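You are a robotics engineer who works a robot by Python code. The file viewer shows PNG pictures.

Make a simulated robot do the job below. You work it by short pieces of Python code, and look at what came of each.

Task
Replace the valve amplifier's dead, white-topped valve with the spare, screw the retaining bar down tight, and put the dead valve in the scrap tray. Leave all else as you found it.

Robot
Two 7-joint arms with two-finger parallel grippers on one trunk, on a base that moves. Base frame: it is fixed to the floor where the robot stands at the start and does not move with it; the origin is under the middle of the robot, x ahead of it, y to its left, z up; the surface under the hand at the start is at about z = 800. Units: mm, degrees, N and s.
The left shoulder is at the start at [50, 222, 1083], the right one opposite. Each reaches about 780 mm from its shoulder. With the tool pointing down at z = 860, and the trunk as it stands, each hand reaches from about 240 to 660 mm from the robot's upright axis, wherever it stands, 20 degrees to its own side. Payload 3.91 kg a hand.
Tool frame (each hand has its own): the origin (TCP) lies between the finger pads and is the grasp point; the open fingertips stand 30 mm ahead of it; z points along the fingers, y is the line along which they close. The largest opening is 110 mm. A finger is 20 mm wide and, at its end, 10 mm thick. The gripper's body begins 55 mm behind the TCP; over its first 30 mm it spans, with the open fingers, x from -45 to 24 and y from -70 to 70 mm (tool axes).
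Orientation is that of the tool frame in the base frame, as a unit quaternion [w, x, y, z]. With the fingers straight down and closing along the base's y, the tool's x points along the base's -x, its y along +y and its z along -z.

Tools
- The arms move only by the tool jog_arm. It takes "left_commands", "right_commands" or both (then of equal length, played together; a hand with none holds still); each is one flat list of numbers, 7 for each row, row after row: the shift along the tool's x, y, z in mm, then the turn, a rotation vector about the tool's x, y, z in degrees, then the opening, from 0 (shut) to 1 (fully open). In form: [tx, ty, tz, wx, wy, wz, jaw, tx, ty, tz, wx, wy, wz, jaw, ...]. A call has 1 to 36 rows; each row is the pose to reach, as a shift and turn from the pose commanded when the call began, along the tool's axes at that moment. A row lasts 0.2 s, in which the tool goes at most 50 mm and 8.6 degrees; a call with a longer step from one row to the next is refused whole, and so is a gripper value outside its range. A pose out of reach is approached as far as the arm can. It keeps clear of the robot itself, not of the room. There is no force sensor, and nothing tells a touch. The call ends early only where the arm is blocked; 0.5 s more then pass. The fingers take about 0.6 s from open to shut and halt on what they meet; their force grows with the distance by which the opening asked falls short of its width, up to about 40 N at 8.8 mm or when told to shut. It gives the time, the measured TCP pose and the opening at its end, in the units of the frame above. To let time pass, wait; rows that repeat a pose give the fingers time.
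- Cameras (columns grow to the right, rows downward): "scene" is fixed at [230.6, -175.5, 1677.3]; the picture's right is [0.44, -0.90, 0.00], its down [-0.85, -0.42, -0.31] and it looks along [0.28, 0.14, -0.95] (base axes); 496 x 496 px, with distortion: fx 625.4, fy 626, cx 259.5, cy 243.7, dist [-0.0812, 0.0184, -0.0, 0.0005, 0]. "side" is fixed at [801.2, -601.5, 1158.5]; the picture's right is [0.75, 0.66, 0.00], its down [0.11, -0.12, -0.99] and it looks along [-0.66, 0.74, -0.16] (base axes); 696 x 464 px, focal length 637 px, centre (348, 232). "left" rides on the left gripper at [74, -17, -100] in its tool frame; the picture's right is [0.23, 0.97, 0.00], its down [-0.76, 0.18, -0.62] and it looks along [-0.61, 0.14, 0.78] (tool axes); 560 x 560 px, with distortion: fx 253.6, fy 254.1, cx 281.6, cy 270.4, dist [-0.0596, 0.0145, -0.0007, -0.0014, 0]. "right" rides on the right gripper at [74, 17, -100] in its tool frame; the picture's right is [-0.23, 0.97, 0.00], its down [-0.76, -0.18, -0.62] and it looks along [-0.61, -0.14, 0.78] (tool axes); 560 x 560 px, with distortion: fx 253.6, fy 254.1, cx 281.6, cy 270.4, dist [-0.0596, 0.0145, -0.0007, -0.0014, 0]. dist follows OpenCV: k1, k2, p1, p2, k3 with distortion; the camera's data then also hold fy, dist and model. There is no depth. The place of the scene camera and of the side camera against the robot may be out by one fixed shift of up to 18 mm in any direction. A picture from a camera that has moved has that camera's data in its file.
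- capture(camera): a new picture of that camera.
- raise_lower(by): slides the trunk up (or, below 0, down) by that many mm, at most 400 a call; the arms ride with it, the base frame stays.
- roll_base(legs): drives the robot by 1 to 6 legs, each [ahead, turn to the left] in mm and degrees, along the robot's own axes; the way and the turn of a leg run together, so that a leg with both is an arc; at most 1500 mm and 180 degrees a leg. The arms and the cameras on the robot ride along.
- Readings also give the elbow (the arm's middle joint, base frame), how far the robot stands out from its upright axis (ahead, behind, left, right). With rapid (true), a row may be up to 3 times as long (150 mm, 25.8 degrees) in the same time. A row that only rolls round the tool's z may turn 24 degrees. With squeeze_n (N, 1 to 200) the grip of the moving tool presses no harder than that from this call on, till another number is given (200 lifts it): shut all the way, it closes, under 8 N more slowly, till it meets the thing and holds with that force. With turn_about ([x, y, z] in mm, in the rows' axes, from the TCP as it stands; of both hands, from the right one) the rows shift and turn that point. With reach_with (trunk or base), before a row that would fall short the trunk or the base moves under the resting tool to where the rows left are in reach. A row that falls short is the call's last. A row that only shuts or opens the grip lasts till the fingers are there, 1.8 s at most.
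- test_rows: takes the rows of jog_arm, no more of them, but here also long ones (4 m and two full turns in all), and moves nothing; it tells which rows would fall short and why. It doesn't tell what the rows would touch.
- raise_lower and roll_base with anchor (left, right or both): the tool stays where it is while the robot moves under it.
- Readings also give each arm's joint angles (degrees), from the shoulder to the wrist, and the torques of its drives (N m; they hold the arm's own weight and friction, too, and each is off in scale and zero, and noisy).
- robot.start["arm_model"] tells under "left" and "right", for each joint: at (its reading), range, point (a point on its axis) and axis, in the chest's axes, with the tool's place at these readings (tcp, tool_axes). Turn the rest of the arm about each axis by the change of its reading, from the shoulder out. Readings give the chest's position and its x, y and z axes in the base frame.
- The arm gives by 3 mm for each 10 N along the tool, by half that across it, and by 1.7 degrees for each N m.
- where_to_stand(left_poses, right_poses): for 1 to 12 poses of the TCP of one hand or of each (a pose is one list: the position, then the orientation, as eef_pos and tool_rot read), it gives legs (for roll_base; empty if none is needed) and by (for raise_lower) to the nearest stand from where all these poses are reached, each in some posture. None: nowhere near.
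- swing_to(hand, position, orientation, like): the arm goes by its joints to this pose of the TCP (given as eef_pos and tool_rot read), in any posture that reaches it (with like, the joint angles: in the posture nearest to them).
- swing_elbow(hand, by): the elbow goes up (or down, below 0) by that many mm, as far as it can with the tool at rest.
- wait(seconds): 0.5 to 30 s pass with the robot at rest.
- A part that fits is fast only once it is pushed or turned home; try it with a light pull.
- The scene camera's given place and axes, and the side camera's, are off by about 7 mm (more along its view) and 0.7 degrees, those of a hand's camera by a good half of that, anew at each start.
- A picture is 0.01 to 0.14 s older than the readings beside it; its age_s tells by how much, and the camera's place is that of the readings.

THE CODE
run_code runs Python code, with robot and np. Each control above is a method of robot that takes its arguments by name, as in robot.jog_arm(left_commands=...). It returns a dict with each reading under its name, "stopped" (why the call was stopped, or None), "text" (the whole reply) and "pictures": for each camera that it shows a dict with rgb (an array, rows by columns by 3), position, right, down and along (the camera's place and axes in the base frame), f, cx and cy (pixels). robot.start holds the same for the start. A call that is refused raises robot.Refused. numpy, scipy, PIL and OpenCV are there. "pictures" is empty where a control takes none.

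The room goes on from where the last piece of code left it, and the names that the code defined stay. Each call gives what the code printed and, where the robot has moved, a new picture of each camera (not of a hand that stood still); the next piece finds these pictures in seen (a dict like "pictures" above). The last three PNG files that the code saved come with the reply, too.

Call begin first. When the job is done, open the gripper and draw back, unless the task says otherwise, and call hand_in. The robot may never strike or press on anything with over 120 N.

Request:
begin()

```text
The code runs in /workdir/runs/start0.
clock: 0.0
left_eef_pos: [401.9, 45.4, 1141.2]
left_tool_rot: [0.0, -0.001, 1.0, 0.0]
left_opening: 110.2
left_joint angles: [117.2, 17.6, -78.5, 83.0, -65.0, 111.3, -107.0]
left_joint torques: [11.8, 0.91, 4.64, -2.46, 0.06, 0.07, 0.08]
left_elbow: [307.1, 296.0, 1221.4]
right_eef_pos: [348.4, -309.7, 1100.7]
right_tool_rot: [0.0, 0.0, 1.0, 0.0]
right_opening: 110.2
right_joint angles: [-9.1, 127.7, 29.1, 108.9, -49.4, 91.9, -147.4]
right_joint torques: [6.99, 5.83, 4.64, -3.22, 0.05, 0.0, -0.05]
right_elbow: [93.5, -453.2, 1268.3]
trunk travel left (down, up): [-325.0, 157.0]
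robot x, y, heading: [0.3, 0.1, 0.0]
stands out: [446.0, 293.0, 359.0, 526.0]
chest position: [0.5, 0.8, 1082.9]
chest axes: [[1.0, 0.0, 0.0], [0.0, 1.0, 0.0], [0.0, 0.0, 1.0]]
at 0 s; pictures: scene, right, left, side
```

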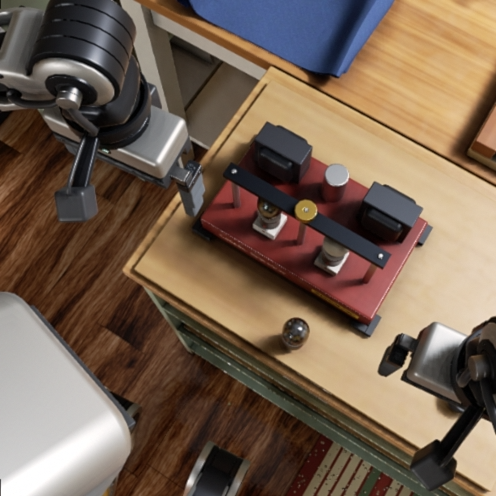

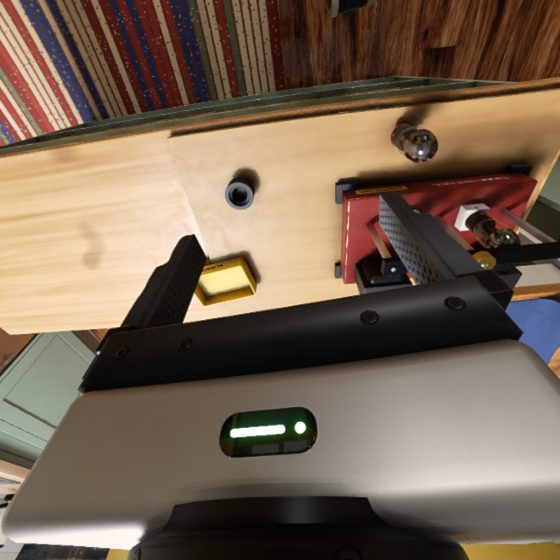

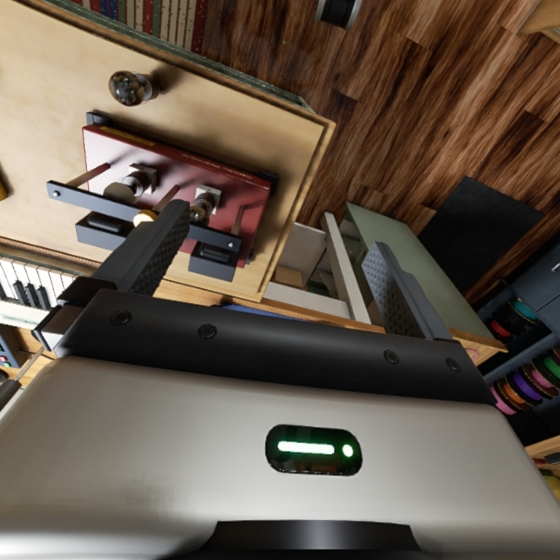

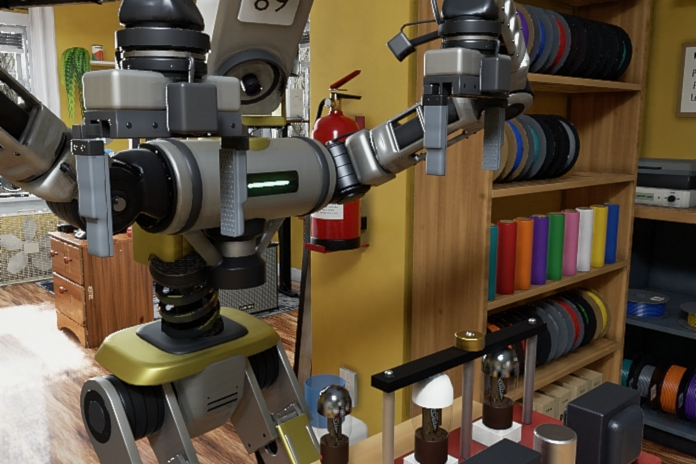

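```python
import numpy as np, cv2
from PIL import Image
print(robot.start.keys())
for k,v in robot.start['pictures'].items():
    print(k,{a:(b if a!='rgb' else b.shape) for a,b in v.items()})
print(robot.start['arm_model'])
def crop(img,box,s,name):
    im=Image.fromarray(img).crop(box); im=im.resize((int(im.width*s),int(im.height*s)),Image.LANCZOS); im.save(name)
P=robot.start['pictures']
crop(P['scene']['rgb'],(180,100,460,380),3.5,'a.png')
crop(P['side']['rgb'],(290,290,660,464),3,'b.png')
crop(P['right']['rgb'],(170,90,560,330),3,'c.png')
```

```text
dict_keys(['stopped', 'text', 'clock', 'left_eef_pos', 'left_tool_rot', 'left_opening', 'left_joint angles', 'left_joint torques', 'left_elbow', 'right_eef_pos', 'right_tool_rot', 'right_opening', 'right_joint angles', 'right_joint torques', 'right_elbow', 'trunk travel left (down, up)', 'robot x, y, heading', 'stands out', 'chest position', 'chest axes', 'pictures', 'arm_model'])
scene {'position': array([ 230.6, -175.5, 1677.3]), 'right': array([ 0.4402, -0.8979,  0.    ]), 'down': array([-0.8531, -0.4183, -0.3117]), 'along': array([ 0.2799,  0.1372, -0.9502]), 'f': 625.4, 'cx': 259.5, 'cy': 243.7, 'fy': 626.0, 'dist': array([-0.0812,  0.0184, -0.    ,  0.0005,  0.    ]), 'model': 'radial', 'age_s': 0.067, 'rgb': (496, 496, 3)}
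right {'position': array([ 274.9, -292.4, 1199.8]), 'right': array([2.270e-01, 9.739e-01, 7.000e-04]), 'down': array([ 0.7616, -0.1779,  0.6232]), 'along': array([ 0.6071, -0.141 , -0.7821]), 'f': 253.6, 'cx': 281.6, 'cy': 270.4, 'fy': 254.1, 'dist': array([-0.0596,  0.0145, -0.0007, -0.0014,  0.    ]), 'model': 'radial', 'age_s': 0.024, 'rgb': (560, 560, 3)}
left {'position': array([ 328. ,   28.2, 1241. ]), 'right': array([-2.278e-01,  9.737e-01, -1.000e-04]), 'down': array([0.7609, 0.1781, 0.6239]), 'along': array([ 0.6075,  0.142 , -0.7815]), 'f': 253.6, 'cx': 281.6, 'cy': 270.4, 'fy': 254.1, 'dist': array([-0.0596,  0.0145, -0.0007, -0.0014,  0.    ]), 'model': 'radial', 'age_s': 0.022, 'rgb': (560, 560, 3)}
side {'position': array([ 801.2, -601.5, 1158.5]), 'right': array([0.7474, 0.6644, 0.    ]), 'down': array([ 0.1092, -0.1229, -0.9864]), 'along': array([-0.6553,  0.7372, -0.1644]), 'f': 637.4, 'cx': 348.0, 'cy': 232.0, 'age_s': 0.1, 'rgb': (464, 696, 3)}
{'left': {'at': [117.22, 17.6, -78.5, 82.99, -64.96, 111.28, -107.04], 'range': [[-66.0, 170.0], [-23.0, 147.0], [-147.0, 147.0], [2.0, 144.0], [-164.0, 164.0], [-115.0, 115.0], [-172.0, 172.0]], 'point': [[50.0, 157.8, 0.0], [50.0, 222.2, 0.0], [125.7, 249.2, 38.9], [305.7, 293.5, 136.0], [347.4, 219.8, 177.4], [401.2, 45.5, 248.7], [401.2, 45.4, 193.7]], 'axis': [[0.0, -1.0, 0.0], [-0.4574, 0.0, 0.8893], [-0.8477, -0.3023, -0.436], [0.5018, -0.1901, -0.8438], [-0.2745, 0.8901, -0.3638], [0.9556, 0.2948, 0.0003], [-0.0006, 0.0007, 1.0]], 'slides': [False, False, False, False, False, False, False], 'tcp': [401.3, 45.3, 58.7], 'tool_axes': [[-1.0, -0.0018, -0.0006], [-0.0018, 1.0, -0.0007], [0.0006, -0.0007, -1.0]]}, 'right': {'at': [-9.11, 127.73, 29.13, 108.94, -49.44, 91.85, -147.39], 'range': [[-66.0, 170.0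], [-23.0, 147.0], [-147.0, 147.0], [2.0, 144.0], [-164.0, 164.0], [-115.0, 115.0], [-172.0, 172.0]], 'point': [[50.0, -157.8, 0.0], [50.0, -222.2, 0.0], [58.7, -292.9, 53.9], [97.3, -451.7, 184.6], [182.7, -415.1, 200.6], [347.6, -309.6, 207.0], [347.6, -309.6, 152.0]], 'axis': [[0.0, -1.0, 0.0], [-0.9874, 0.0, 0.1583], [0.0969, -0.7909, 0.6042], [-0.3712, 0.5345, 0.7593], [0.842, 0.5385, 0.0326], [-0.5388, 0.8425, -0.0001], [0.0003, 0.0, -1.0]], 'slides': [False, False, False, False, False, False, False], 'tcp': [347.7, -309.6, 17.0], 'tool_axes': [[-1.0, 0.0002, -0.0003], [0.0002, 1.0, 0.0], [0.0003, 0.0, -1.0]]}}
at 0 s; pictures: a.png, b.png, c.png
```

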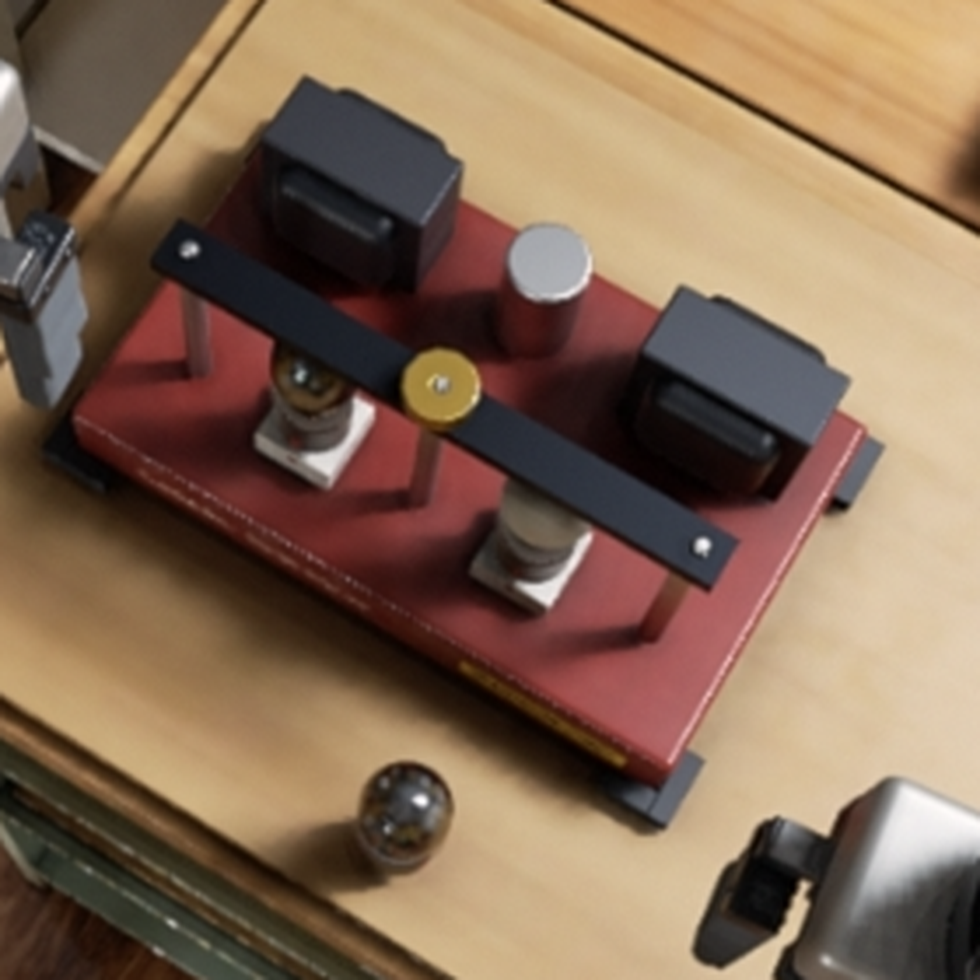

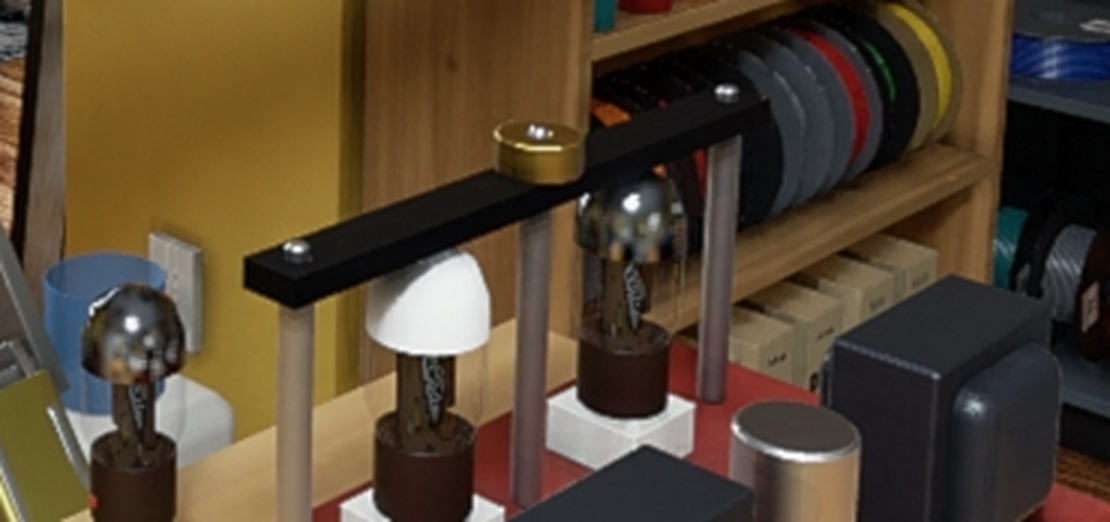

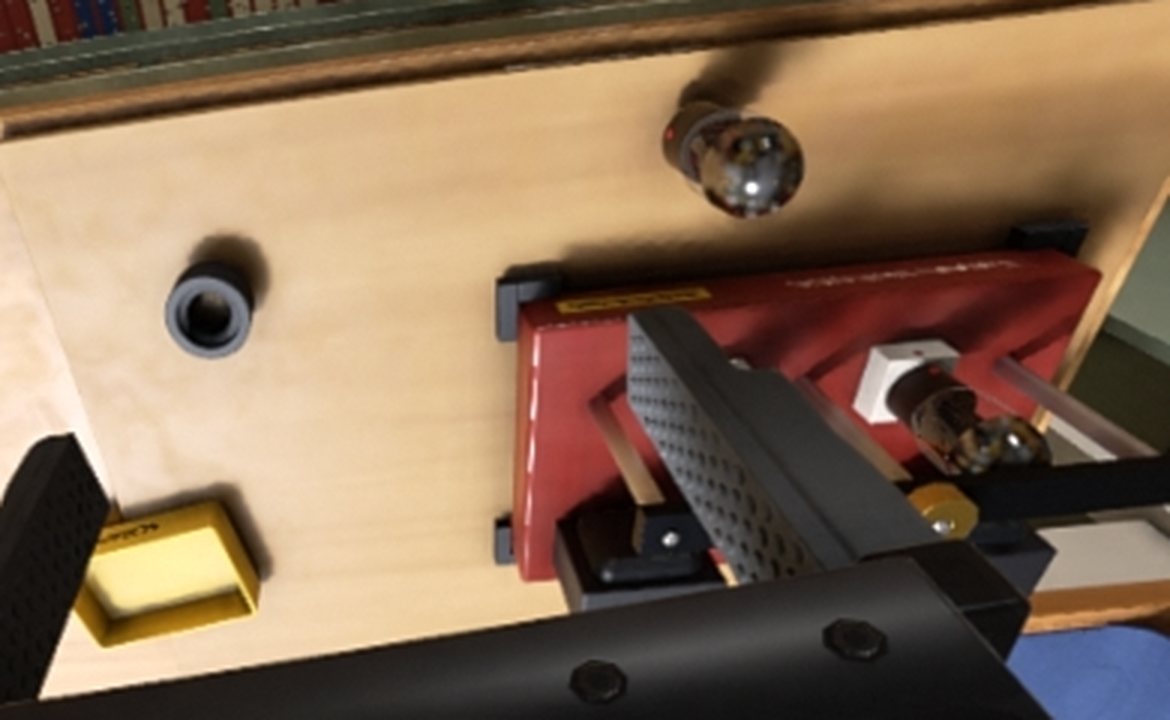

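```python
from scipy.spatial.transform import Rotation as Rot
def ray(p,u,v):
    K=np.array([[p['f'],0,p['cx']],[0,p.get('fy',p['f']),p['cy']],[0,0,1.]])
    d=np.array(p.get('dist',np.zeros(5)),float)
    x=cv2.undistortPointsIter(np.array([[[u,v]]],float),K,d,None,None,(3,100,1e-9))[0,0]
    r=x[0]*np.array(p['right'])+x[1]*np.array(p['down'])+np.array(p['along'])
    return np.array(p['position'],float),r/np.linalg.norm(r)
def proj(p,X):
    X=np.atleast_2d(np.array(X,float))-p['position']
    c=np.stack([X@p['right'],X@p['down'],X@p['along']],1)
    K=np.array([[p['f'],0,p['cx']],[0,p.get('fy',p['f']),p['cy']],[0,0,1.]])
    return cv2.projectPoints(c,np.zeros(3),np.zeros(3),K,np.array(p.get('dist',np.zeros(5)),float))[0][:,0]
def tri(*obs):
    A=np.zeros((3,3));b=np.zeros(3);R=[]
    for p,u,v in obs:
        o,r=ray(p,u,v);M=np.eye(3)-np.outer(r,r);A+=M;b+=M@o;R.append((o,M))
    X=np.linalg.solve(A,b)
    return X.round(1),[round(float(np.linalg.norm(M@(X-o))),1) for o,M in R]
def onz(p,u,v,z):
    o,r=ray(p,u,v);return (o+r*(z-o[2])/r[2]).round(1)
S,D,Rr,L=P['scene'],P['side'],P['right'],P['left']
print('nut',tri((S,306.2,210),(D,470,334),(Rr,170+942/3,90+526/3)))
print('pinR',tri((S,380.8,256),(D,388.5,372.7),(Rr,170+670/3,90+539/3),(L,57,193)))
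print('pinL',tri((S,234,171),(D,532.3,320.7),(L,231,244)))
print('spare top',tri((S,296,330),(D,335,390),(Rr,421,145),(L,124,87)))
print('ring',onz(Rr,239.5,194.5,830),onz(Rr,239.5,194.5,800))
print('tray',onz(Rr,225,282,800))
for uv in [(201,219),(371,321),(427,222)]:print(onz(S,*uv,850))
print('table',onz(S,124,270,800),onz(S,272,68,800),onz(S,496,490,800))
```

```text
nut (array([ 504.4, -100.2,  967.1]), [4.8, 2.8, 4.0])
pinR (array([ 493.3, -205.8,  958.4]), [4.1, 1.2, 4.1, 1.0])
pinL (array([518.5,   2.8, 957.4]), [4.1, 2.0, 2.2])
spare top (array([ 378.2, -149.6,  888.6]), [4.8, 3.3, 4.3, 2.6])
ring [ 404.8 -387.8  830. ] [ 415.3 -395.5  800. ]
tray [ 588.5 -487.1  800. ]
[470.9  34.3 850. ]
[ 442.2 -238.5  850. ]
[ 607.7 -254.8  850. ]
table [365.5 111.3 800. ] [769.6  66.  800. ] [ 317.6 -484.4  800. ]
at 0 s; pictures: none, as the robot has not moved
```

```python
import time
def q2R(q): return Rot.from_quat([q[1],q[2],q[3],q[0]]).as_matrix()
def R2q(R):
    q=Rot.from_matrix(R).as_quat();return [q[3],q[0],q[1],q[2]]
R0=np.diag([-1.,1,-1])
def Rz(a): return Rot.from_euler('z',a,degrees=True).as_matrix()
def Ry(a): return Rot.from_euler('y',a,degrees=True).as_matrix()
def Rx(a): return Rot.from_euler('x',a,degrees=True).as_matrix()
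def ori(yaw=0,tilt=0,roll=0):
    # tilt>0: fingers point forward (along yaw direction)
    return Rz(yaw)@Ry(-tilt)@R0@Rz(roll)
cmd={h:[np.array(robot.start[h+'_eef_pos'],float),q2R(robot.start[h+'_tool_rot']),1.0] for h in('left','right')}
last=robot.start
def rows_for(h,way,step=30,astep=7):
    p0,Rc,j0=cmd[h];rows=[];p,R,j=p0,Rc,j0
    for (p1,R1,j1) in way:
        p1=p if p1 is None else np.array(p1,float);R1=R if R1 is None else R1;j1=j if j1 is None else j1
        rv=Rot.from_matrix(R.T@R1).as_rotvec()
        n=max(1,int(np.ceil(np.linalg.norm(p1-p)/step-1e-6)),int(np.ceil(np.degrees(np.linalg.norm(rv))/astep-1e-6)))
        for i in range(1,n+1):
            rows.append((p+(p1-p)*i/n,R@Rot.from_rotvec(rv*i/n).as_matrix(),j1))
        p,R,j=p1,R1,j1
    return rows
def flat(h,rows):
    p0,Rc,_=cmd[h];out=[]
    for p,R,j in rows:
        out+=list(Rc.T@(p-p0))+list(np.degrees(Rot.from_matrix(Rc.T@R).as_rotvec()))+[j]
    return [float(x) for x in out]
def state(h,r=None):
    r=r or last
    p=np.array(r[h+'_eef_pos']);R=q2R(r[h+'_tool_rot'])
    return f"{h} t={r['clock']} pos {p} err {(p-cmd[h][0]).round(1)} rerr {np.degrees(Rot.from_matrix(R@cmd[h][1].T).as_rotvec()).round(1)} open {r[h+'_opening']} j {r[h+'_joint angles']} tq {r[h+'_joint torques']} stop {r['stopped']}"
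def play(h,rows,quiet=False,**kw):
    global last
    for i in range(0,len(rows),36):
        ch=rows[i:i+36]
        r=robot.jog_arm(**{h+'_commands':flat(h,ch)},**kw);last=r
        cmd[h]=[ch[-1][0],ch[-1][1],ch[-1][2]]
        if r['stopped']:
            print('STOPPED',r['text']);print(state(h))
            cmd[h][0]=np.array(r[h+'_eef_pos'],float);cmd[h][1]=q2R(r[h+'_tool_rot'])
            raise RuntimeError('stopped')
    if not quiet: print(state(h))
    return r
def go(h,p=None,R=None,j=None,step=30,astep=7,quiet=False,**kw):
    return play(h,rows_for(h,[(p,R,j)],step,astep),quiet,**kw)
def test(h,way,step=100,astep=25):
    rows=rows_for(h,way,step,astep)
    r=robot.test_rows(**{h+'_commands':flat(h,rows)});print(r['text'])
def cap(c):
    r=robot.capture(camera=c);return r['pictures'][c]
test('right',[((330,-200,1020),ori(0,25),1)])
test('right',[((330,-200,1020),ori(0,25),1),((300,-200,960),ori(0,40),1)])
print(robot.start['text'])
```

```text
every row is in reach
right hand would fall short: row 3 (row 3: joint 4 at its end (1 is at the shoulder); short by 63.0 mm and 14.0 degrees; the last pose is in reach with the trunk moved by -200.0 mm; with reach_with the robot looks for a place from which the rows are in reach)
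clock: 0.0
left_eef_pos: [401.9, 45.4, 1141.2]
left_tool_rot: [0.0, -0.001, 1.0, 0.0]
left_opening: 110.2
left_joint angles: [117.2, 17.6, -78.5, 83.0, -65.0, 111.3, -107.0]
left_joint torques: [11.8, 0.91, 4.64, -2.46, 0.06, 0.07, 0.08]
left_elbow: [307.1, 296.0, 1221.4]
right_eef_pos: [348.4, -309.7, 1100.7]
right_tool_rot: [0.0, 0.0, 1.0, 0.0]
right_opening: 110.2
right_joint angles: [-9.1, 127.7, 29.1, 108.9, -49.4, 91.9, -147.4]
right_joint torques: [6.99, 5.83, 4.64, -3.22, 0.05, 0.0, -0.05]
right_elbow: [93.5, -453.2, 1268.3]
trunk travel left (down, up): [-325.0, 157.0]
robot x, y, heading: [0.3, 0.1, 0.0]
stands out: [446.0, 293.0, 359.0, 526.0]
chest position: [0.5, 0.8, 1082.9]
chest axes: [[1.0, 0.0, 0.0], [0.0, 1.0, 0.0], [0.0, 0.0, 1.0]]
at 0 s; pictures: scene, side
```

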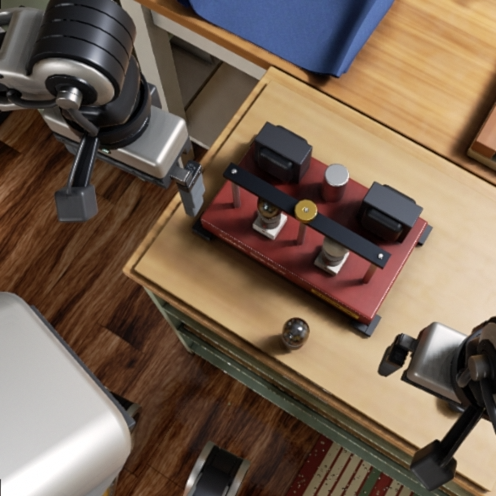

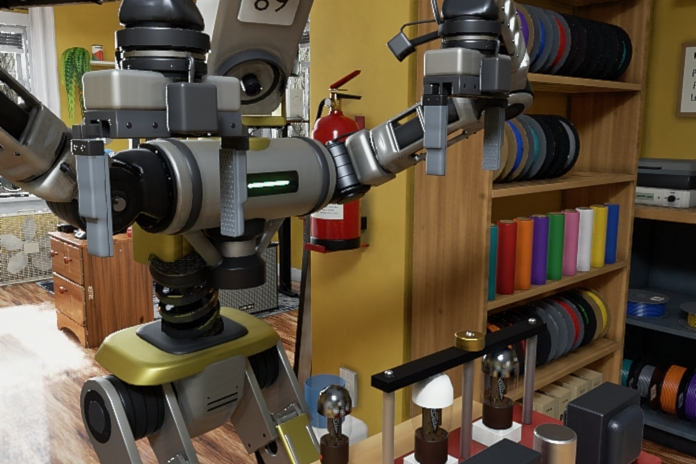

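```python
r=go('right',(370,-190,1010),ori(0,30))
A1=cap('right')
crop(A1['rgb'],(130,30,480,330),3,'a.png')
```

```text
right t=1.7 pos [ 370.  -188.1 1007.5] err [ 0.   1.9 -2.5] rerr [-0.   0.1  0.1] open 110.2 j [-20.4, 136.8, 37.0, 138.6, -86.9, 54.5, -99.0] tq [7.67, 3.37, 3.51, -2.94, -0.47, 0.04, -0.02] stop None
at 2 s; pictures: scene, right, side, a.png
```

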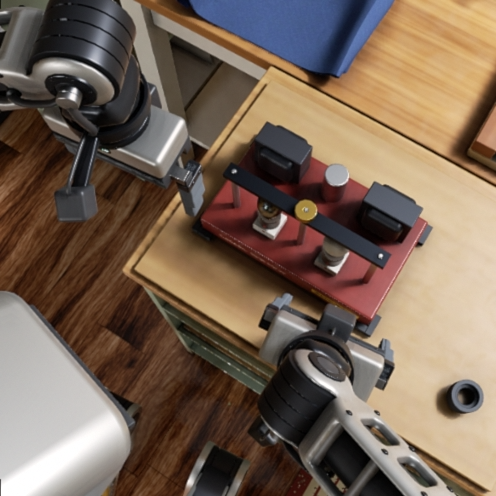

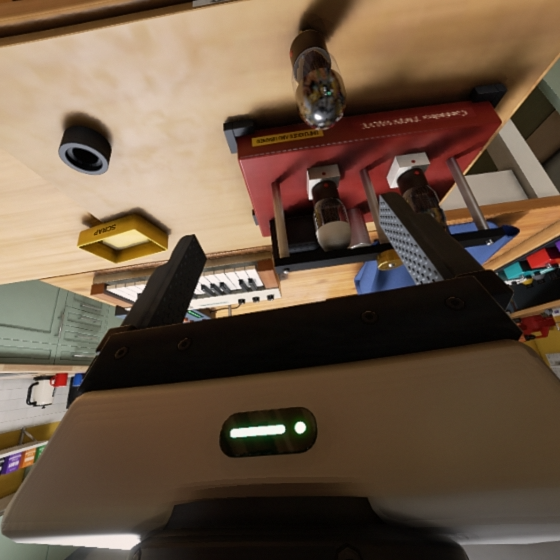

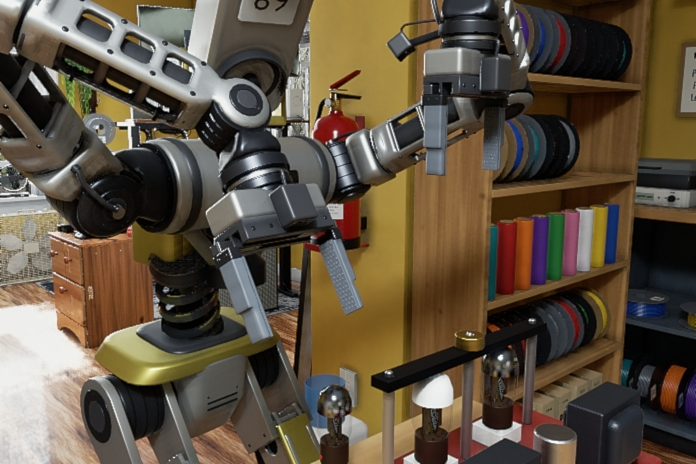

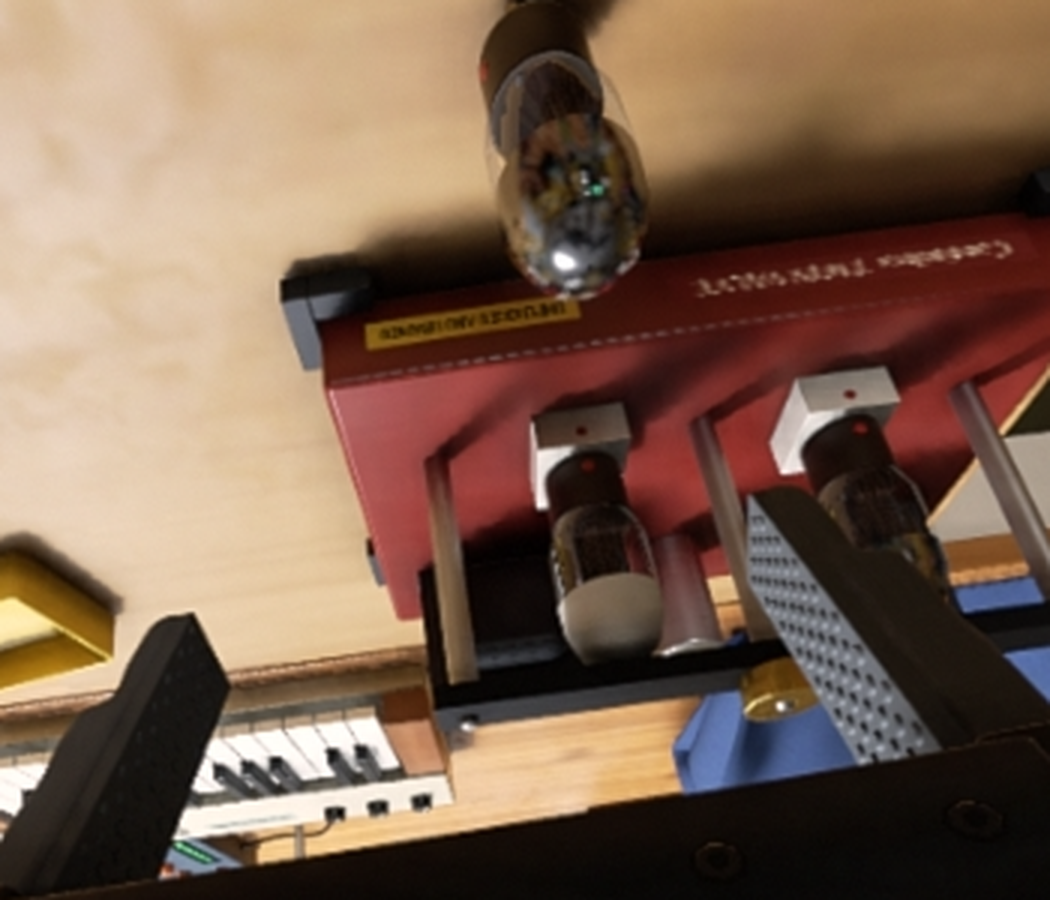

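```python
go('left',(380,190,1141),ori(0))
views={}
def snap(name,h='right'):
    r=robot.capture(camera=h);p=r['pictures'][h]
    src=r if h+'_eef_pos' in r else last
    p['tp']=np.array(src[h+'_eef_pos'],float);p['tR']=q2R(src[h+'_tool_rot']);p['hand']=h
    views[name]=p;return p
snap('A1')
go('right',(420,-150,1060),ori(0,0))
snap('v0')
go('right',(504,-100,1040),ori(-7,0))
snap('v1')
print(robot.capture(camera='right').keys())
crop(views['v0']['rgb'],(100,30,520,330),2.5,'a.png')
crop(views['v1']['rgb'],(100,30,520,330),2.5,'b.png')
```

```text
left t=3.2 pos [ 379.   191.4 1141.4] err [-1.   1.4  0.4] rerr [ 0.  -0.1  0.1] open 110.2 j [132.3, 43.7, -97.1, 98.6, -55.9, 106.9, -121.8] tq [9.05, -2.67, 4.78, -3.15, 0.0, 0.2, 0.11] stop None
right t=4.7 pos [ 419.7 -149.  1059.2] err [-0.3  1.  -0.8] rerr [0.1 0.1 0.1] open 110.2 j [-43.8, 146.5, 60.4, 98.7, -53.1, 84.9, -126.7] tq [12.41, 0.7, 4.82, -2.82, -0.02, -0.1, 0.0] stop None
right t=5.4 pos [ 446.7 -133.8 1053.9] err [-57.3 -33.8  13.9] rerr [-0.1  0.   5.1] open 110.2 j [-65.5, 146.8, 86.5, 91.7, -69.1, 99.3, -118.4] tq [13.69, 0.17, 5.42, -1.56, -0.01, -0.08, -0.04] stop None
dict_keys(['stopped', 'text', 'taken', 'pictures'])
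at 5 s; pictures: scene, right, left, side, a.png, b.png
```

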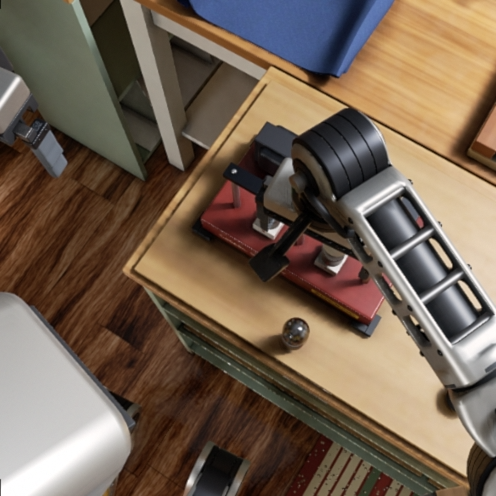

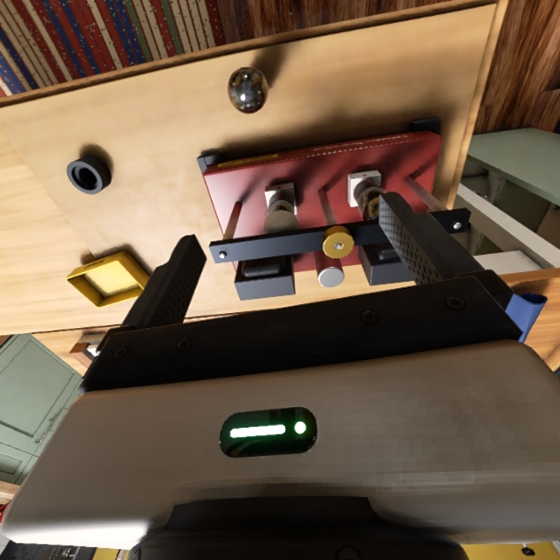

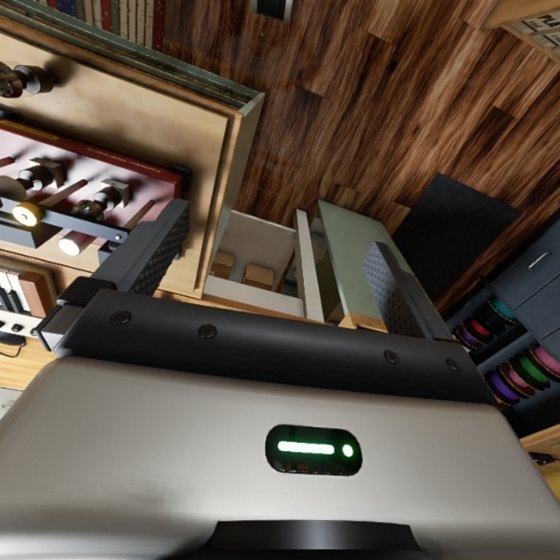

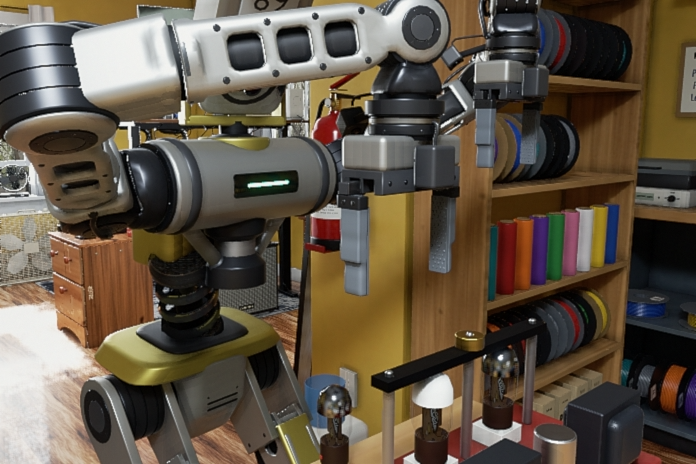

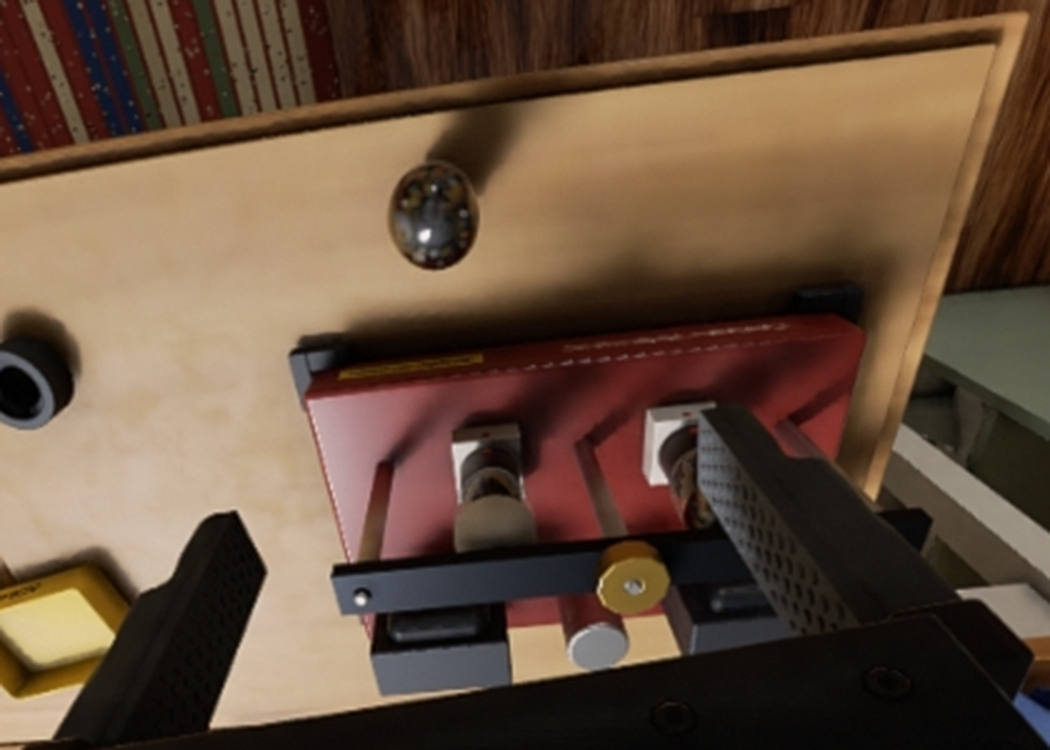

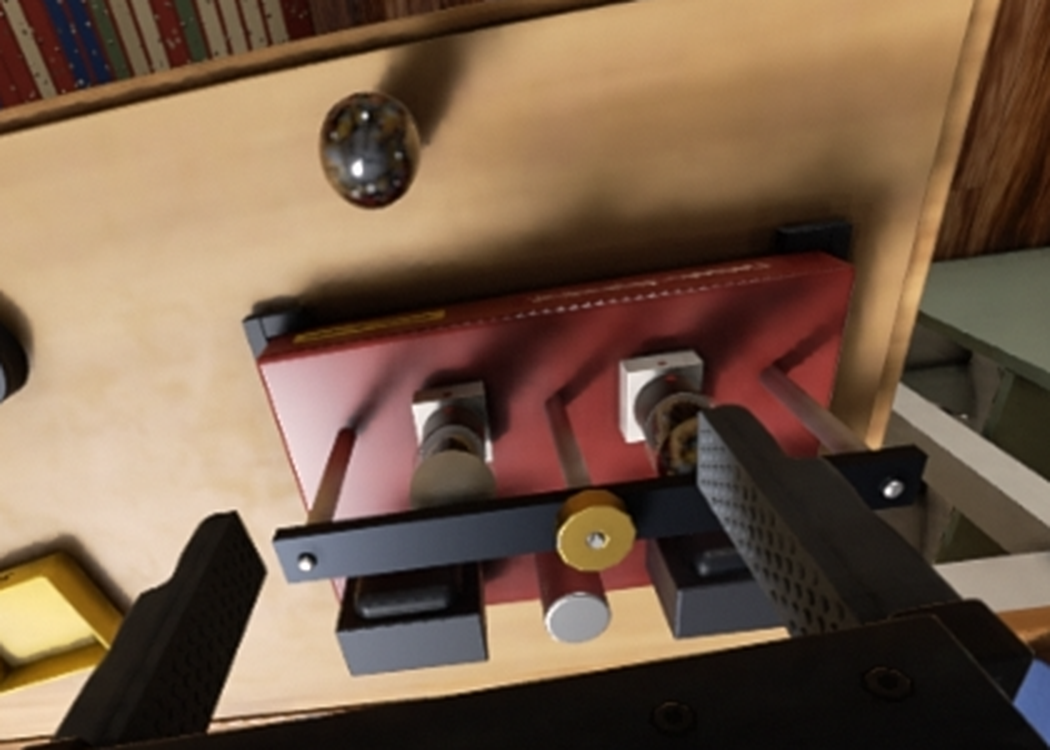

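```python
print(last['text'])
AM=robot.start['arm_model']
def fk(h,q,chest=None):
    m=AM[h];R=np.eye(3);t=np.zeros(3);pts=[];axs=[]
    for i in range(7):
        a=np.array(m['axis'][i]);p=np.array(m['point'][i])
        pts.append(R@p+t);axs.append(R@a)
        Ri=Rot.from_rotvec(a/np.linalg.norm(a)*np.radians(q[i]-m['at'][i])).as_matrix()
        t=R@(p-Ri@p)+t;R=R@Ri
    c=np.array(last['chest position']) if chest is None else np.array(chest)
    return R@np.array(m['tcp'])+t+c,R@np.array(m['tool_axes']).T,np.array(pts)+c,np.array(axs)
print(fk('right',last['right_joint angles'])[:3])
from scipy.optimize import least_squares
def ik(h,p,R,q0,chest=None,w=0.02):
    rg=np.array(AM[h]['range']);mid=rg.mean(1);hw=(rg[:,1]-rg[:,0])/2
    def f(q):
        pp,RR,_,_=fk(h,q,chest)
        return np.r_[pp-p,300*Rot.from_matrix(RR@R.T).as_rotvec(),w*100*((q-mid)/hw)**3]
    s=least_squares(f,np.clip(q0,rg[:,0]+1,rg[:,1]-1),bounds=(rg[:,0],rg[:,1]))
    return s.x.round(0),np.linalg.norm(s.fun[:6]).round(1),fk(h,s.x,chest)[2][3].round(0)
for cz in(1083,1160,1230):
  print(cz)
  for p in[(504,-100,990),(504,-100,1050),(498,-150,920),(378,-150,870),(588,-487,860),(410,-390,860)]:
    print(p,*ik('right',np.array(p),ori(0),[90,40,60,80,50,90,90],chest=(0,0,cz)))
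```

```text
clock: 5.4
left_eef_pos: [378.4, 190.6, 1142.2]
left_tool_rot: [0.001, -0.001, 1.0, 0.0]
left_opening: 110.2
left_joint angles: [132.3, 43.5, -97.0, 98.3, -55.8, 107.1, -121.7]
left_joint torques: [9.87, -1.97, 4.58, -3.39, 0.04, 0.13, 0.09]
left_elbow: [221.3, 413.7, 1235.5]
right_eef_pos: [446.7, -133.8, 1053.9]
right_tool_rot: [0.0, 0.017, 1.0, -0.001]
right_opening: 110.2
right_joint angles: [-65.5, 146.8, 86.5, 91.7, -69.1, 99.3, -118.4]
right_joint torques: [13.69, 0.17, 5.42, -1.56, -0.01, -0.08, -0.04]
right_elbow: [288.8, -368.3, 1188.3]
right hand out of reach, approached as far as the arm can: row 2 (row 2: joint 1, 2 at its end (1 is at the shoulder); short by 19.0 mm and 1.0 degrees)
right joints allow a turn about the tool's z of: [290.0, -50.0]
trunk travel left (down, up): [-325.0, 157.0]
robot x, y, heading: [0.3, 0.1, 0.0]
stands out: [493.0, 293.0, 478.0, 431.0]
chest position: [-0.8, -0.1, 1082.9]
chest axes: [[1.0, -0.0001, 0.0003], [0.0001, 1.0, -0.0001], [-0.0003, 0.0001, 1.0]]
(array([ 445.59154733, -134.15575039, 1052.86892389]), array([[-9.99375456e-01,  3.53330779e-02, -6.33116126e-04],
       [ 3.53335760e-02,  9.99375281e-01, -7.90915551e-04],
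       [ 6.04775126e-04, -8.12851773e-04, -9.99999532e-01]]), array([[  49.2       , -157.9       , 1082.9       ],
       [  49.2       , -222.3       , 1082.9       ],
       [ 117.19771355, -271.28169985, 1113.82723769],
       [ 286.22603546, -368.68353846, 1189.53851975],
       [ 347.79785681, -300.70965722, 1211.38302216],
       [ 445.66708081, -133.99590114, 1242.8688686 ],
       [ 445.61755477, -134.04688632, 1187.86891453]]))
1083
(504, -100, 990) [122. -23. 147.  49.  42.  89. 172.] 74.9 [ 296. -116. 1215.]
(504, -100, 1050) [128. -23. 147.  49.  42.  95. 172.] 63.3 [ 278. -116. 1243.]
(498, -150, 920) [121. -23. 147.  69.  46.  73. 158.] 63.2 [ 297. -116. 1212.]
(378, -150, 870) [128. -23. 147. 108.  64.  59. 122.] 118.6 [ 279. -116. 1242.]
(588, -487, 860) [ 86.  22.  87.   8.  95.  86. 150.] 11.4 [ 318. -353. 1066.]
(410, -390, 860) [118. -13. 130. 102.  66.  55. 109.] 0.0 [ 315. -168. 1208.]
1160
(504, -100, 990) [112. -23. 147.  49.  43.  81. 172.] 81.8 [ 314. -116. 1251.]
(504, -100, 1050) [120. -23. 147.  49.  43.  87. 172.] 77.2 [ 300. -116. 1283.]
(498, -150, 920) [111. -23. 147.  68.  50.  64. 157.] 61.8 [ 315. -116. 1246.]
(378, -150, 870) [114. -23. 147. 103.  74.  53. 118.] 114.7 [ 311. -116. 1257.]
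(588, -487, 860) [ 78.  22.  87.   8.  99.  78. 150.] 19.2 [ 313. -351. 1106.]
(410, -390, 860) [105. -12. 131.  99.  78.  52. 104.] 0.0 [ 337. -173. 1225.]
1230
(504, -100, 990) [104. -23. 147.  48.  44.  73. 172.] 79.8 [ 324. -116. 1280.]
(504, -100, 1050) [111. -23. 147.  49.  44.  80. 172.] 82.0 [ 315. -116. 1315.]
(498, -150, 920) [102. -23. 147.  65.  52.  56. 157.] 53.4 [ 326. -116. 1271.]
(378, -150, 870) [101. -23. 147.  94.  80.  48. 119.] 105.6 [ 327. -116. 1265.]
(588, -487, 860) [ 71.  21.  88.   8. 102.  70. 150.] 33.5 [ 306. -348. 1143.]
(410, -390, 860) [ 92. -12. 129.  92.  88.  51. 102.] 0.0 [ 344. -174. 1230.]
at 5 s; pictures: none, as the robot has not moved
```

```python
rng=np.random.default_rng(0)
def iks(h,p,R,chest=None,n=12):
    rg=np.array(AM[h]['range']);out=[]
    for i in range(n):
        q,e,el=ik(h,np.array(p,float),R,rng.uniform(rg[:,0],rg[:,1]),chest)
        if e<1 and not any(np.abs(q-o[0]).max()<8 for o in out): out.append((q,e,el))
    return out
for cz in(1083,1200):
  for p in[(504,-100,990),(378,-150,870)]:
    print(cz,p)
    for o in iks('right',p,ori(0),(0,0,cz),14):print('  ',*o)
```

```text
1083 (504, -100, 990)
   [108.  23. -99.  78. 107. -91.  54.] 0.0 [ 319. -321. 1167.]
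   [ 110.   23. -102.   78.  -71.   90. -127.] 0.0 [ 317. -320. 1175.]
1083 (378, -150, 870)
   [ 94.  45. -99. 118.  89. -83.  73.] 0.0 [ 275. -418. 1095.]
   [  96.   44. -101.  118.  -90.   82. -107.] 0.0 [ 275. -417. 1102.]
   [-61. 144.  50. 118. 103. -61.  71.] 0.0 [ 275. -383. 1195.]
1200 (504, -100, 990)
   [ 92.  25. -97.  81.  93. -84.  56.] 0.0 [ 329. -328. 1208.]
   [  95.   24. -101.   81.  -84.   82. -124.] 0.0 [ 329. -326. 1219.]
1200 (378, -150, 870)
   [ 70.  43. -94. 111.  70. -79.  71.] 0.0 [ 268. -410. 1121.]
   [  76.   42. -101.  111. -108.   75. -108.] 0.0 [ 275. -408. 1139.]
at 5 s; pictures: none, as the robot has not moved
```

```python
def sync(h,r=None):
    r=r or last
    cmd[h][0]=np.array(r[h+'_eef_pos'],float);cmd[h][1]=q2R(r[h+'_tool_rot'])
last=robot.raise_lower(by=100);print(last['text'])
sync('left');sync('right')
try:
    last=robot.swing_to(hand='right',position=[400,-300,1140],orientation=R2q(ori(0)),like=[110,40,-100,95,-65,100,-130])
    print(last['text'])
    cmd['right'][0]=np.array([400.,-300,1140]);cmd['right'][1]=ori(0)
except robot.Refused as e: print('refused',e)
```

```text
clock: 7.2
left_eef_pos: [378.4, 190.1, 1240.6]
left_tool_rot: [0.0, -0.001, 1.0, 0.0]
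left_opening: 110.2
left_joint angles: [132.6, 43.3, -97.3, 98.1, -55.6, 107.2, -121.8]
left_joint torques: [10.24, -2.4, 5.0, -3.61, 0.13, 0.16, 0.04]
left_elbow: [223.4, 411.1, 1336.9]
right_eef_pos: [446.9, -134.6, 1152.5]
right_tool_rot: [0.0, 0.017, 1.0, -0.001]
right_opening: 110.2
right_joint angles: [-65.3, 146.8, 86.5, 91.5, -69.1, 99.4, -118.6]
right_joint torques: [14.0, 0.79, 5.98, -1.51, 0.13, 0.04, -0.02]
right_elbow: [287.6, -367.5, 1288.3]
trunk travel left (down, up): [-425.0, 57.0]
robot x, y, heading: [0.3, 0.1, 0.0]
stands out: [494.0, 293.0, 477.0, 431.0]
chest position: [-0.2, 0.4, 1181.2]
chest axes: [[1.0, 0.0, -0.0002], [0.0, 1.0, 0.0], [0.0002, 0.0, 1.0]]
clock: 13.7
left_eef_pos: [379.4, 191.0, 1242.3]
left_tool_rot: [0.001, -0.001, 1.0, 0.0]
left_opening: 110.2
left_joint angles: [132.5, 43.4, -97.3, 98.3, -55.7, 106.9, -121.8]
left_joint torques: [9.42, -1.89, 4.66, -3.32, 0.04, 0.02, 0.09]
left_elbow: [218.8, 414.2, 1334.1]
right_eef_pos: [399.6, -299.9, 1138.6]
right_tool_rot: [0.001, 0.001, 1.0, 0.0]
right_opening: 110.2
right_joint angles: [119.8, 62.9, -98.8, 105.5, -72.3, 103.4, -136.3]
right_joint torques: [9.94, -3.85, 5.77, -1.41, -0.01, 0.1, -0.06]
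right_elbow: [184.0, -478.7, 1257.1]
trunk travel left (down, up): [-425.0, 57.0]
robot x, y, heading: [0.3, 0.1, 0.0]
stands out: [447.0, 293.0, 478.0, 543.0]
chest position: [0.7, -0.4, 1182.6]
chest axes: [[1.0, 0.0, 0.0001], [0.0, 1.0, -0.0001], [-0.0001, 0.0001, 1.0]]
at 14 s; pictures: scene, right, left, side
```

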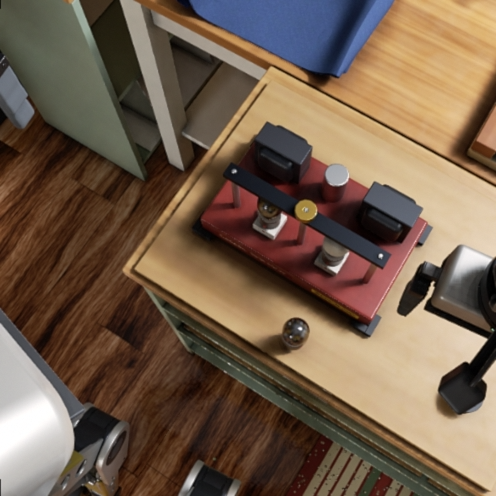

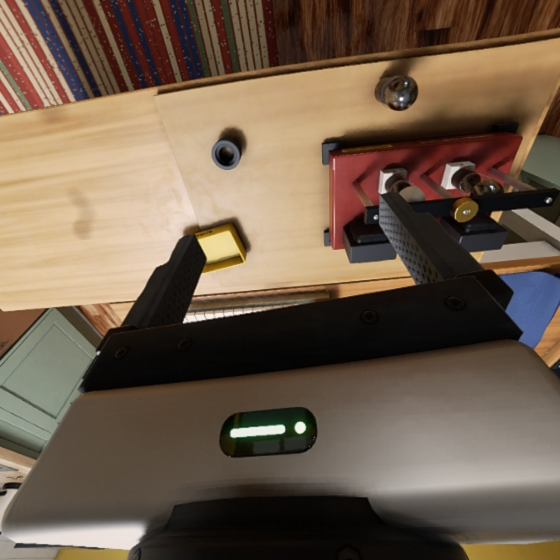

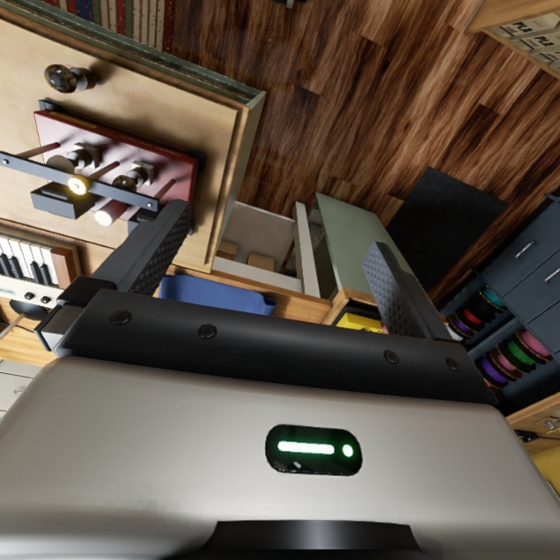

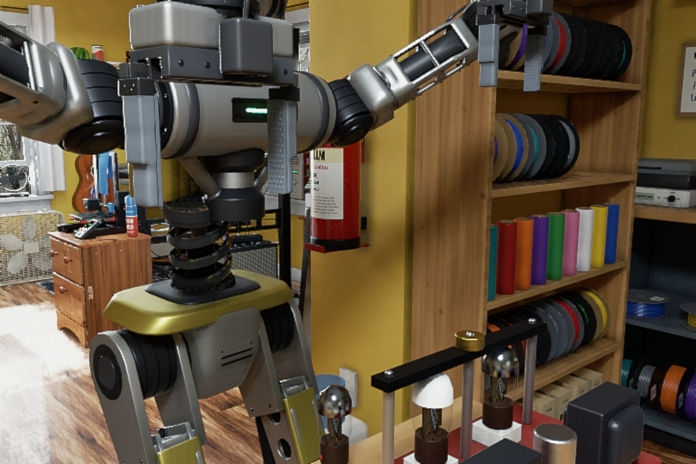

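```python
def play(h,rows,quiet=False,**kw):
    global last
    for i in range(0,len(rows),36):
        ch=rows[i:i+36]
        r=robot.jog_arm(**{h+'_commands':flat(h,ch)},**kw);last=r
        cmd[h]=[ch[-1][0],ch[-1][1],ch[-1][2]]
        if r['stopped'] or 'out of reach' in r['text']:
            print('STOPPED',r['text']);print(state(h))
            sync(h)
            raise RuntimeError('stopped')
    if not quiet: print(state(h))
    return r
snap('v2')
go('right',(504,-100,1040),ori(-7,0));snap('v3')
go('right',None,ori(-97,0),astep=15);snap('v4')
go('right',None,ori(-187,0),astep=15);snap('v5')
go('right',None,ori(-277,0),astep=15);snap('v6')
def mont(names,box,s,name,cols=2):
    ims=[np.array(Image.fromarray(views[n]['rgb']).crop(box).resize((int((box[2]-box[0])*s),int((box[3]-box[1])*s)),Image.LANCZOS)) for n in names]
    while len(ims)%cols: ims.append(ims[0]*0)
    Image.fromarray(np.vstack([np.hstack(ims[i:i+cols]) for i in range(0,len(ims),cols)])).save(name)
mont(['v3','v4','v5','v6'],(100,0,450,330),2,'a.png')
```

```text
right t=16.1 pos [ 504.6 -102.6 1037.4] err [ 0.6 -2.6 -2.6] rerr [ 0.1  0.1 -0.1] open 110.2 j [104.1, 23.8, -102.7, 80.7, -76.0, 85.4, -117.9] tq [16.0, 0.21, 5.81, -1.09, -0.05, -0.1, -0.01] stop None
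right t=17.7 pos [ 503.5 -101.1 1040.8] err [-0.5 -1.1  0.8] rerr [ 0.   0.  -0.1] open 110.2 j [108.9, 22.4, -110.0, 80.6, -70.5, 81.1, -29.5] tq [15.18, -0.03, 5.67, -1.74, 0.12, 0.07, 0.01] stop None
right t=19.4 pos [ 503.6 -101.1 1040.3] err [-0.4 -1.1  0.3] rerr [ 0.2 -0.  -0.1] open 110.2 j [114.2, 20.3, -118.5, 80.6, -63.5, 75.8, 58.4] tq [15.42, -0.03, 5.17, -2.43, 0.01, -0.03, -0.04] stop None
right t=20.9 pos [ 503.8 -101.  1040.3] err [-0.2 -1.   0.3] rerr [ 0.1  0.1 -0.1] open 110.2 j [119.6, 16.8, -127.9, 80.5, -55.1, 70.3, 144.8] tq [15.31, -0.13, 4.62, -2.84, 0.03, 0.01, -0.11] stop None
at 21 s; pictures: scene, right, side, a.png
```

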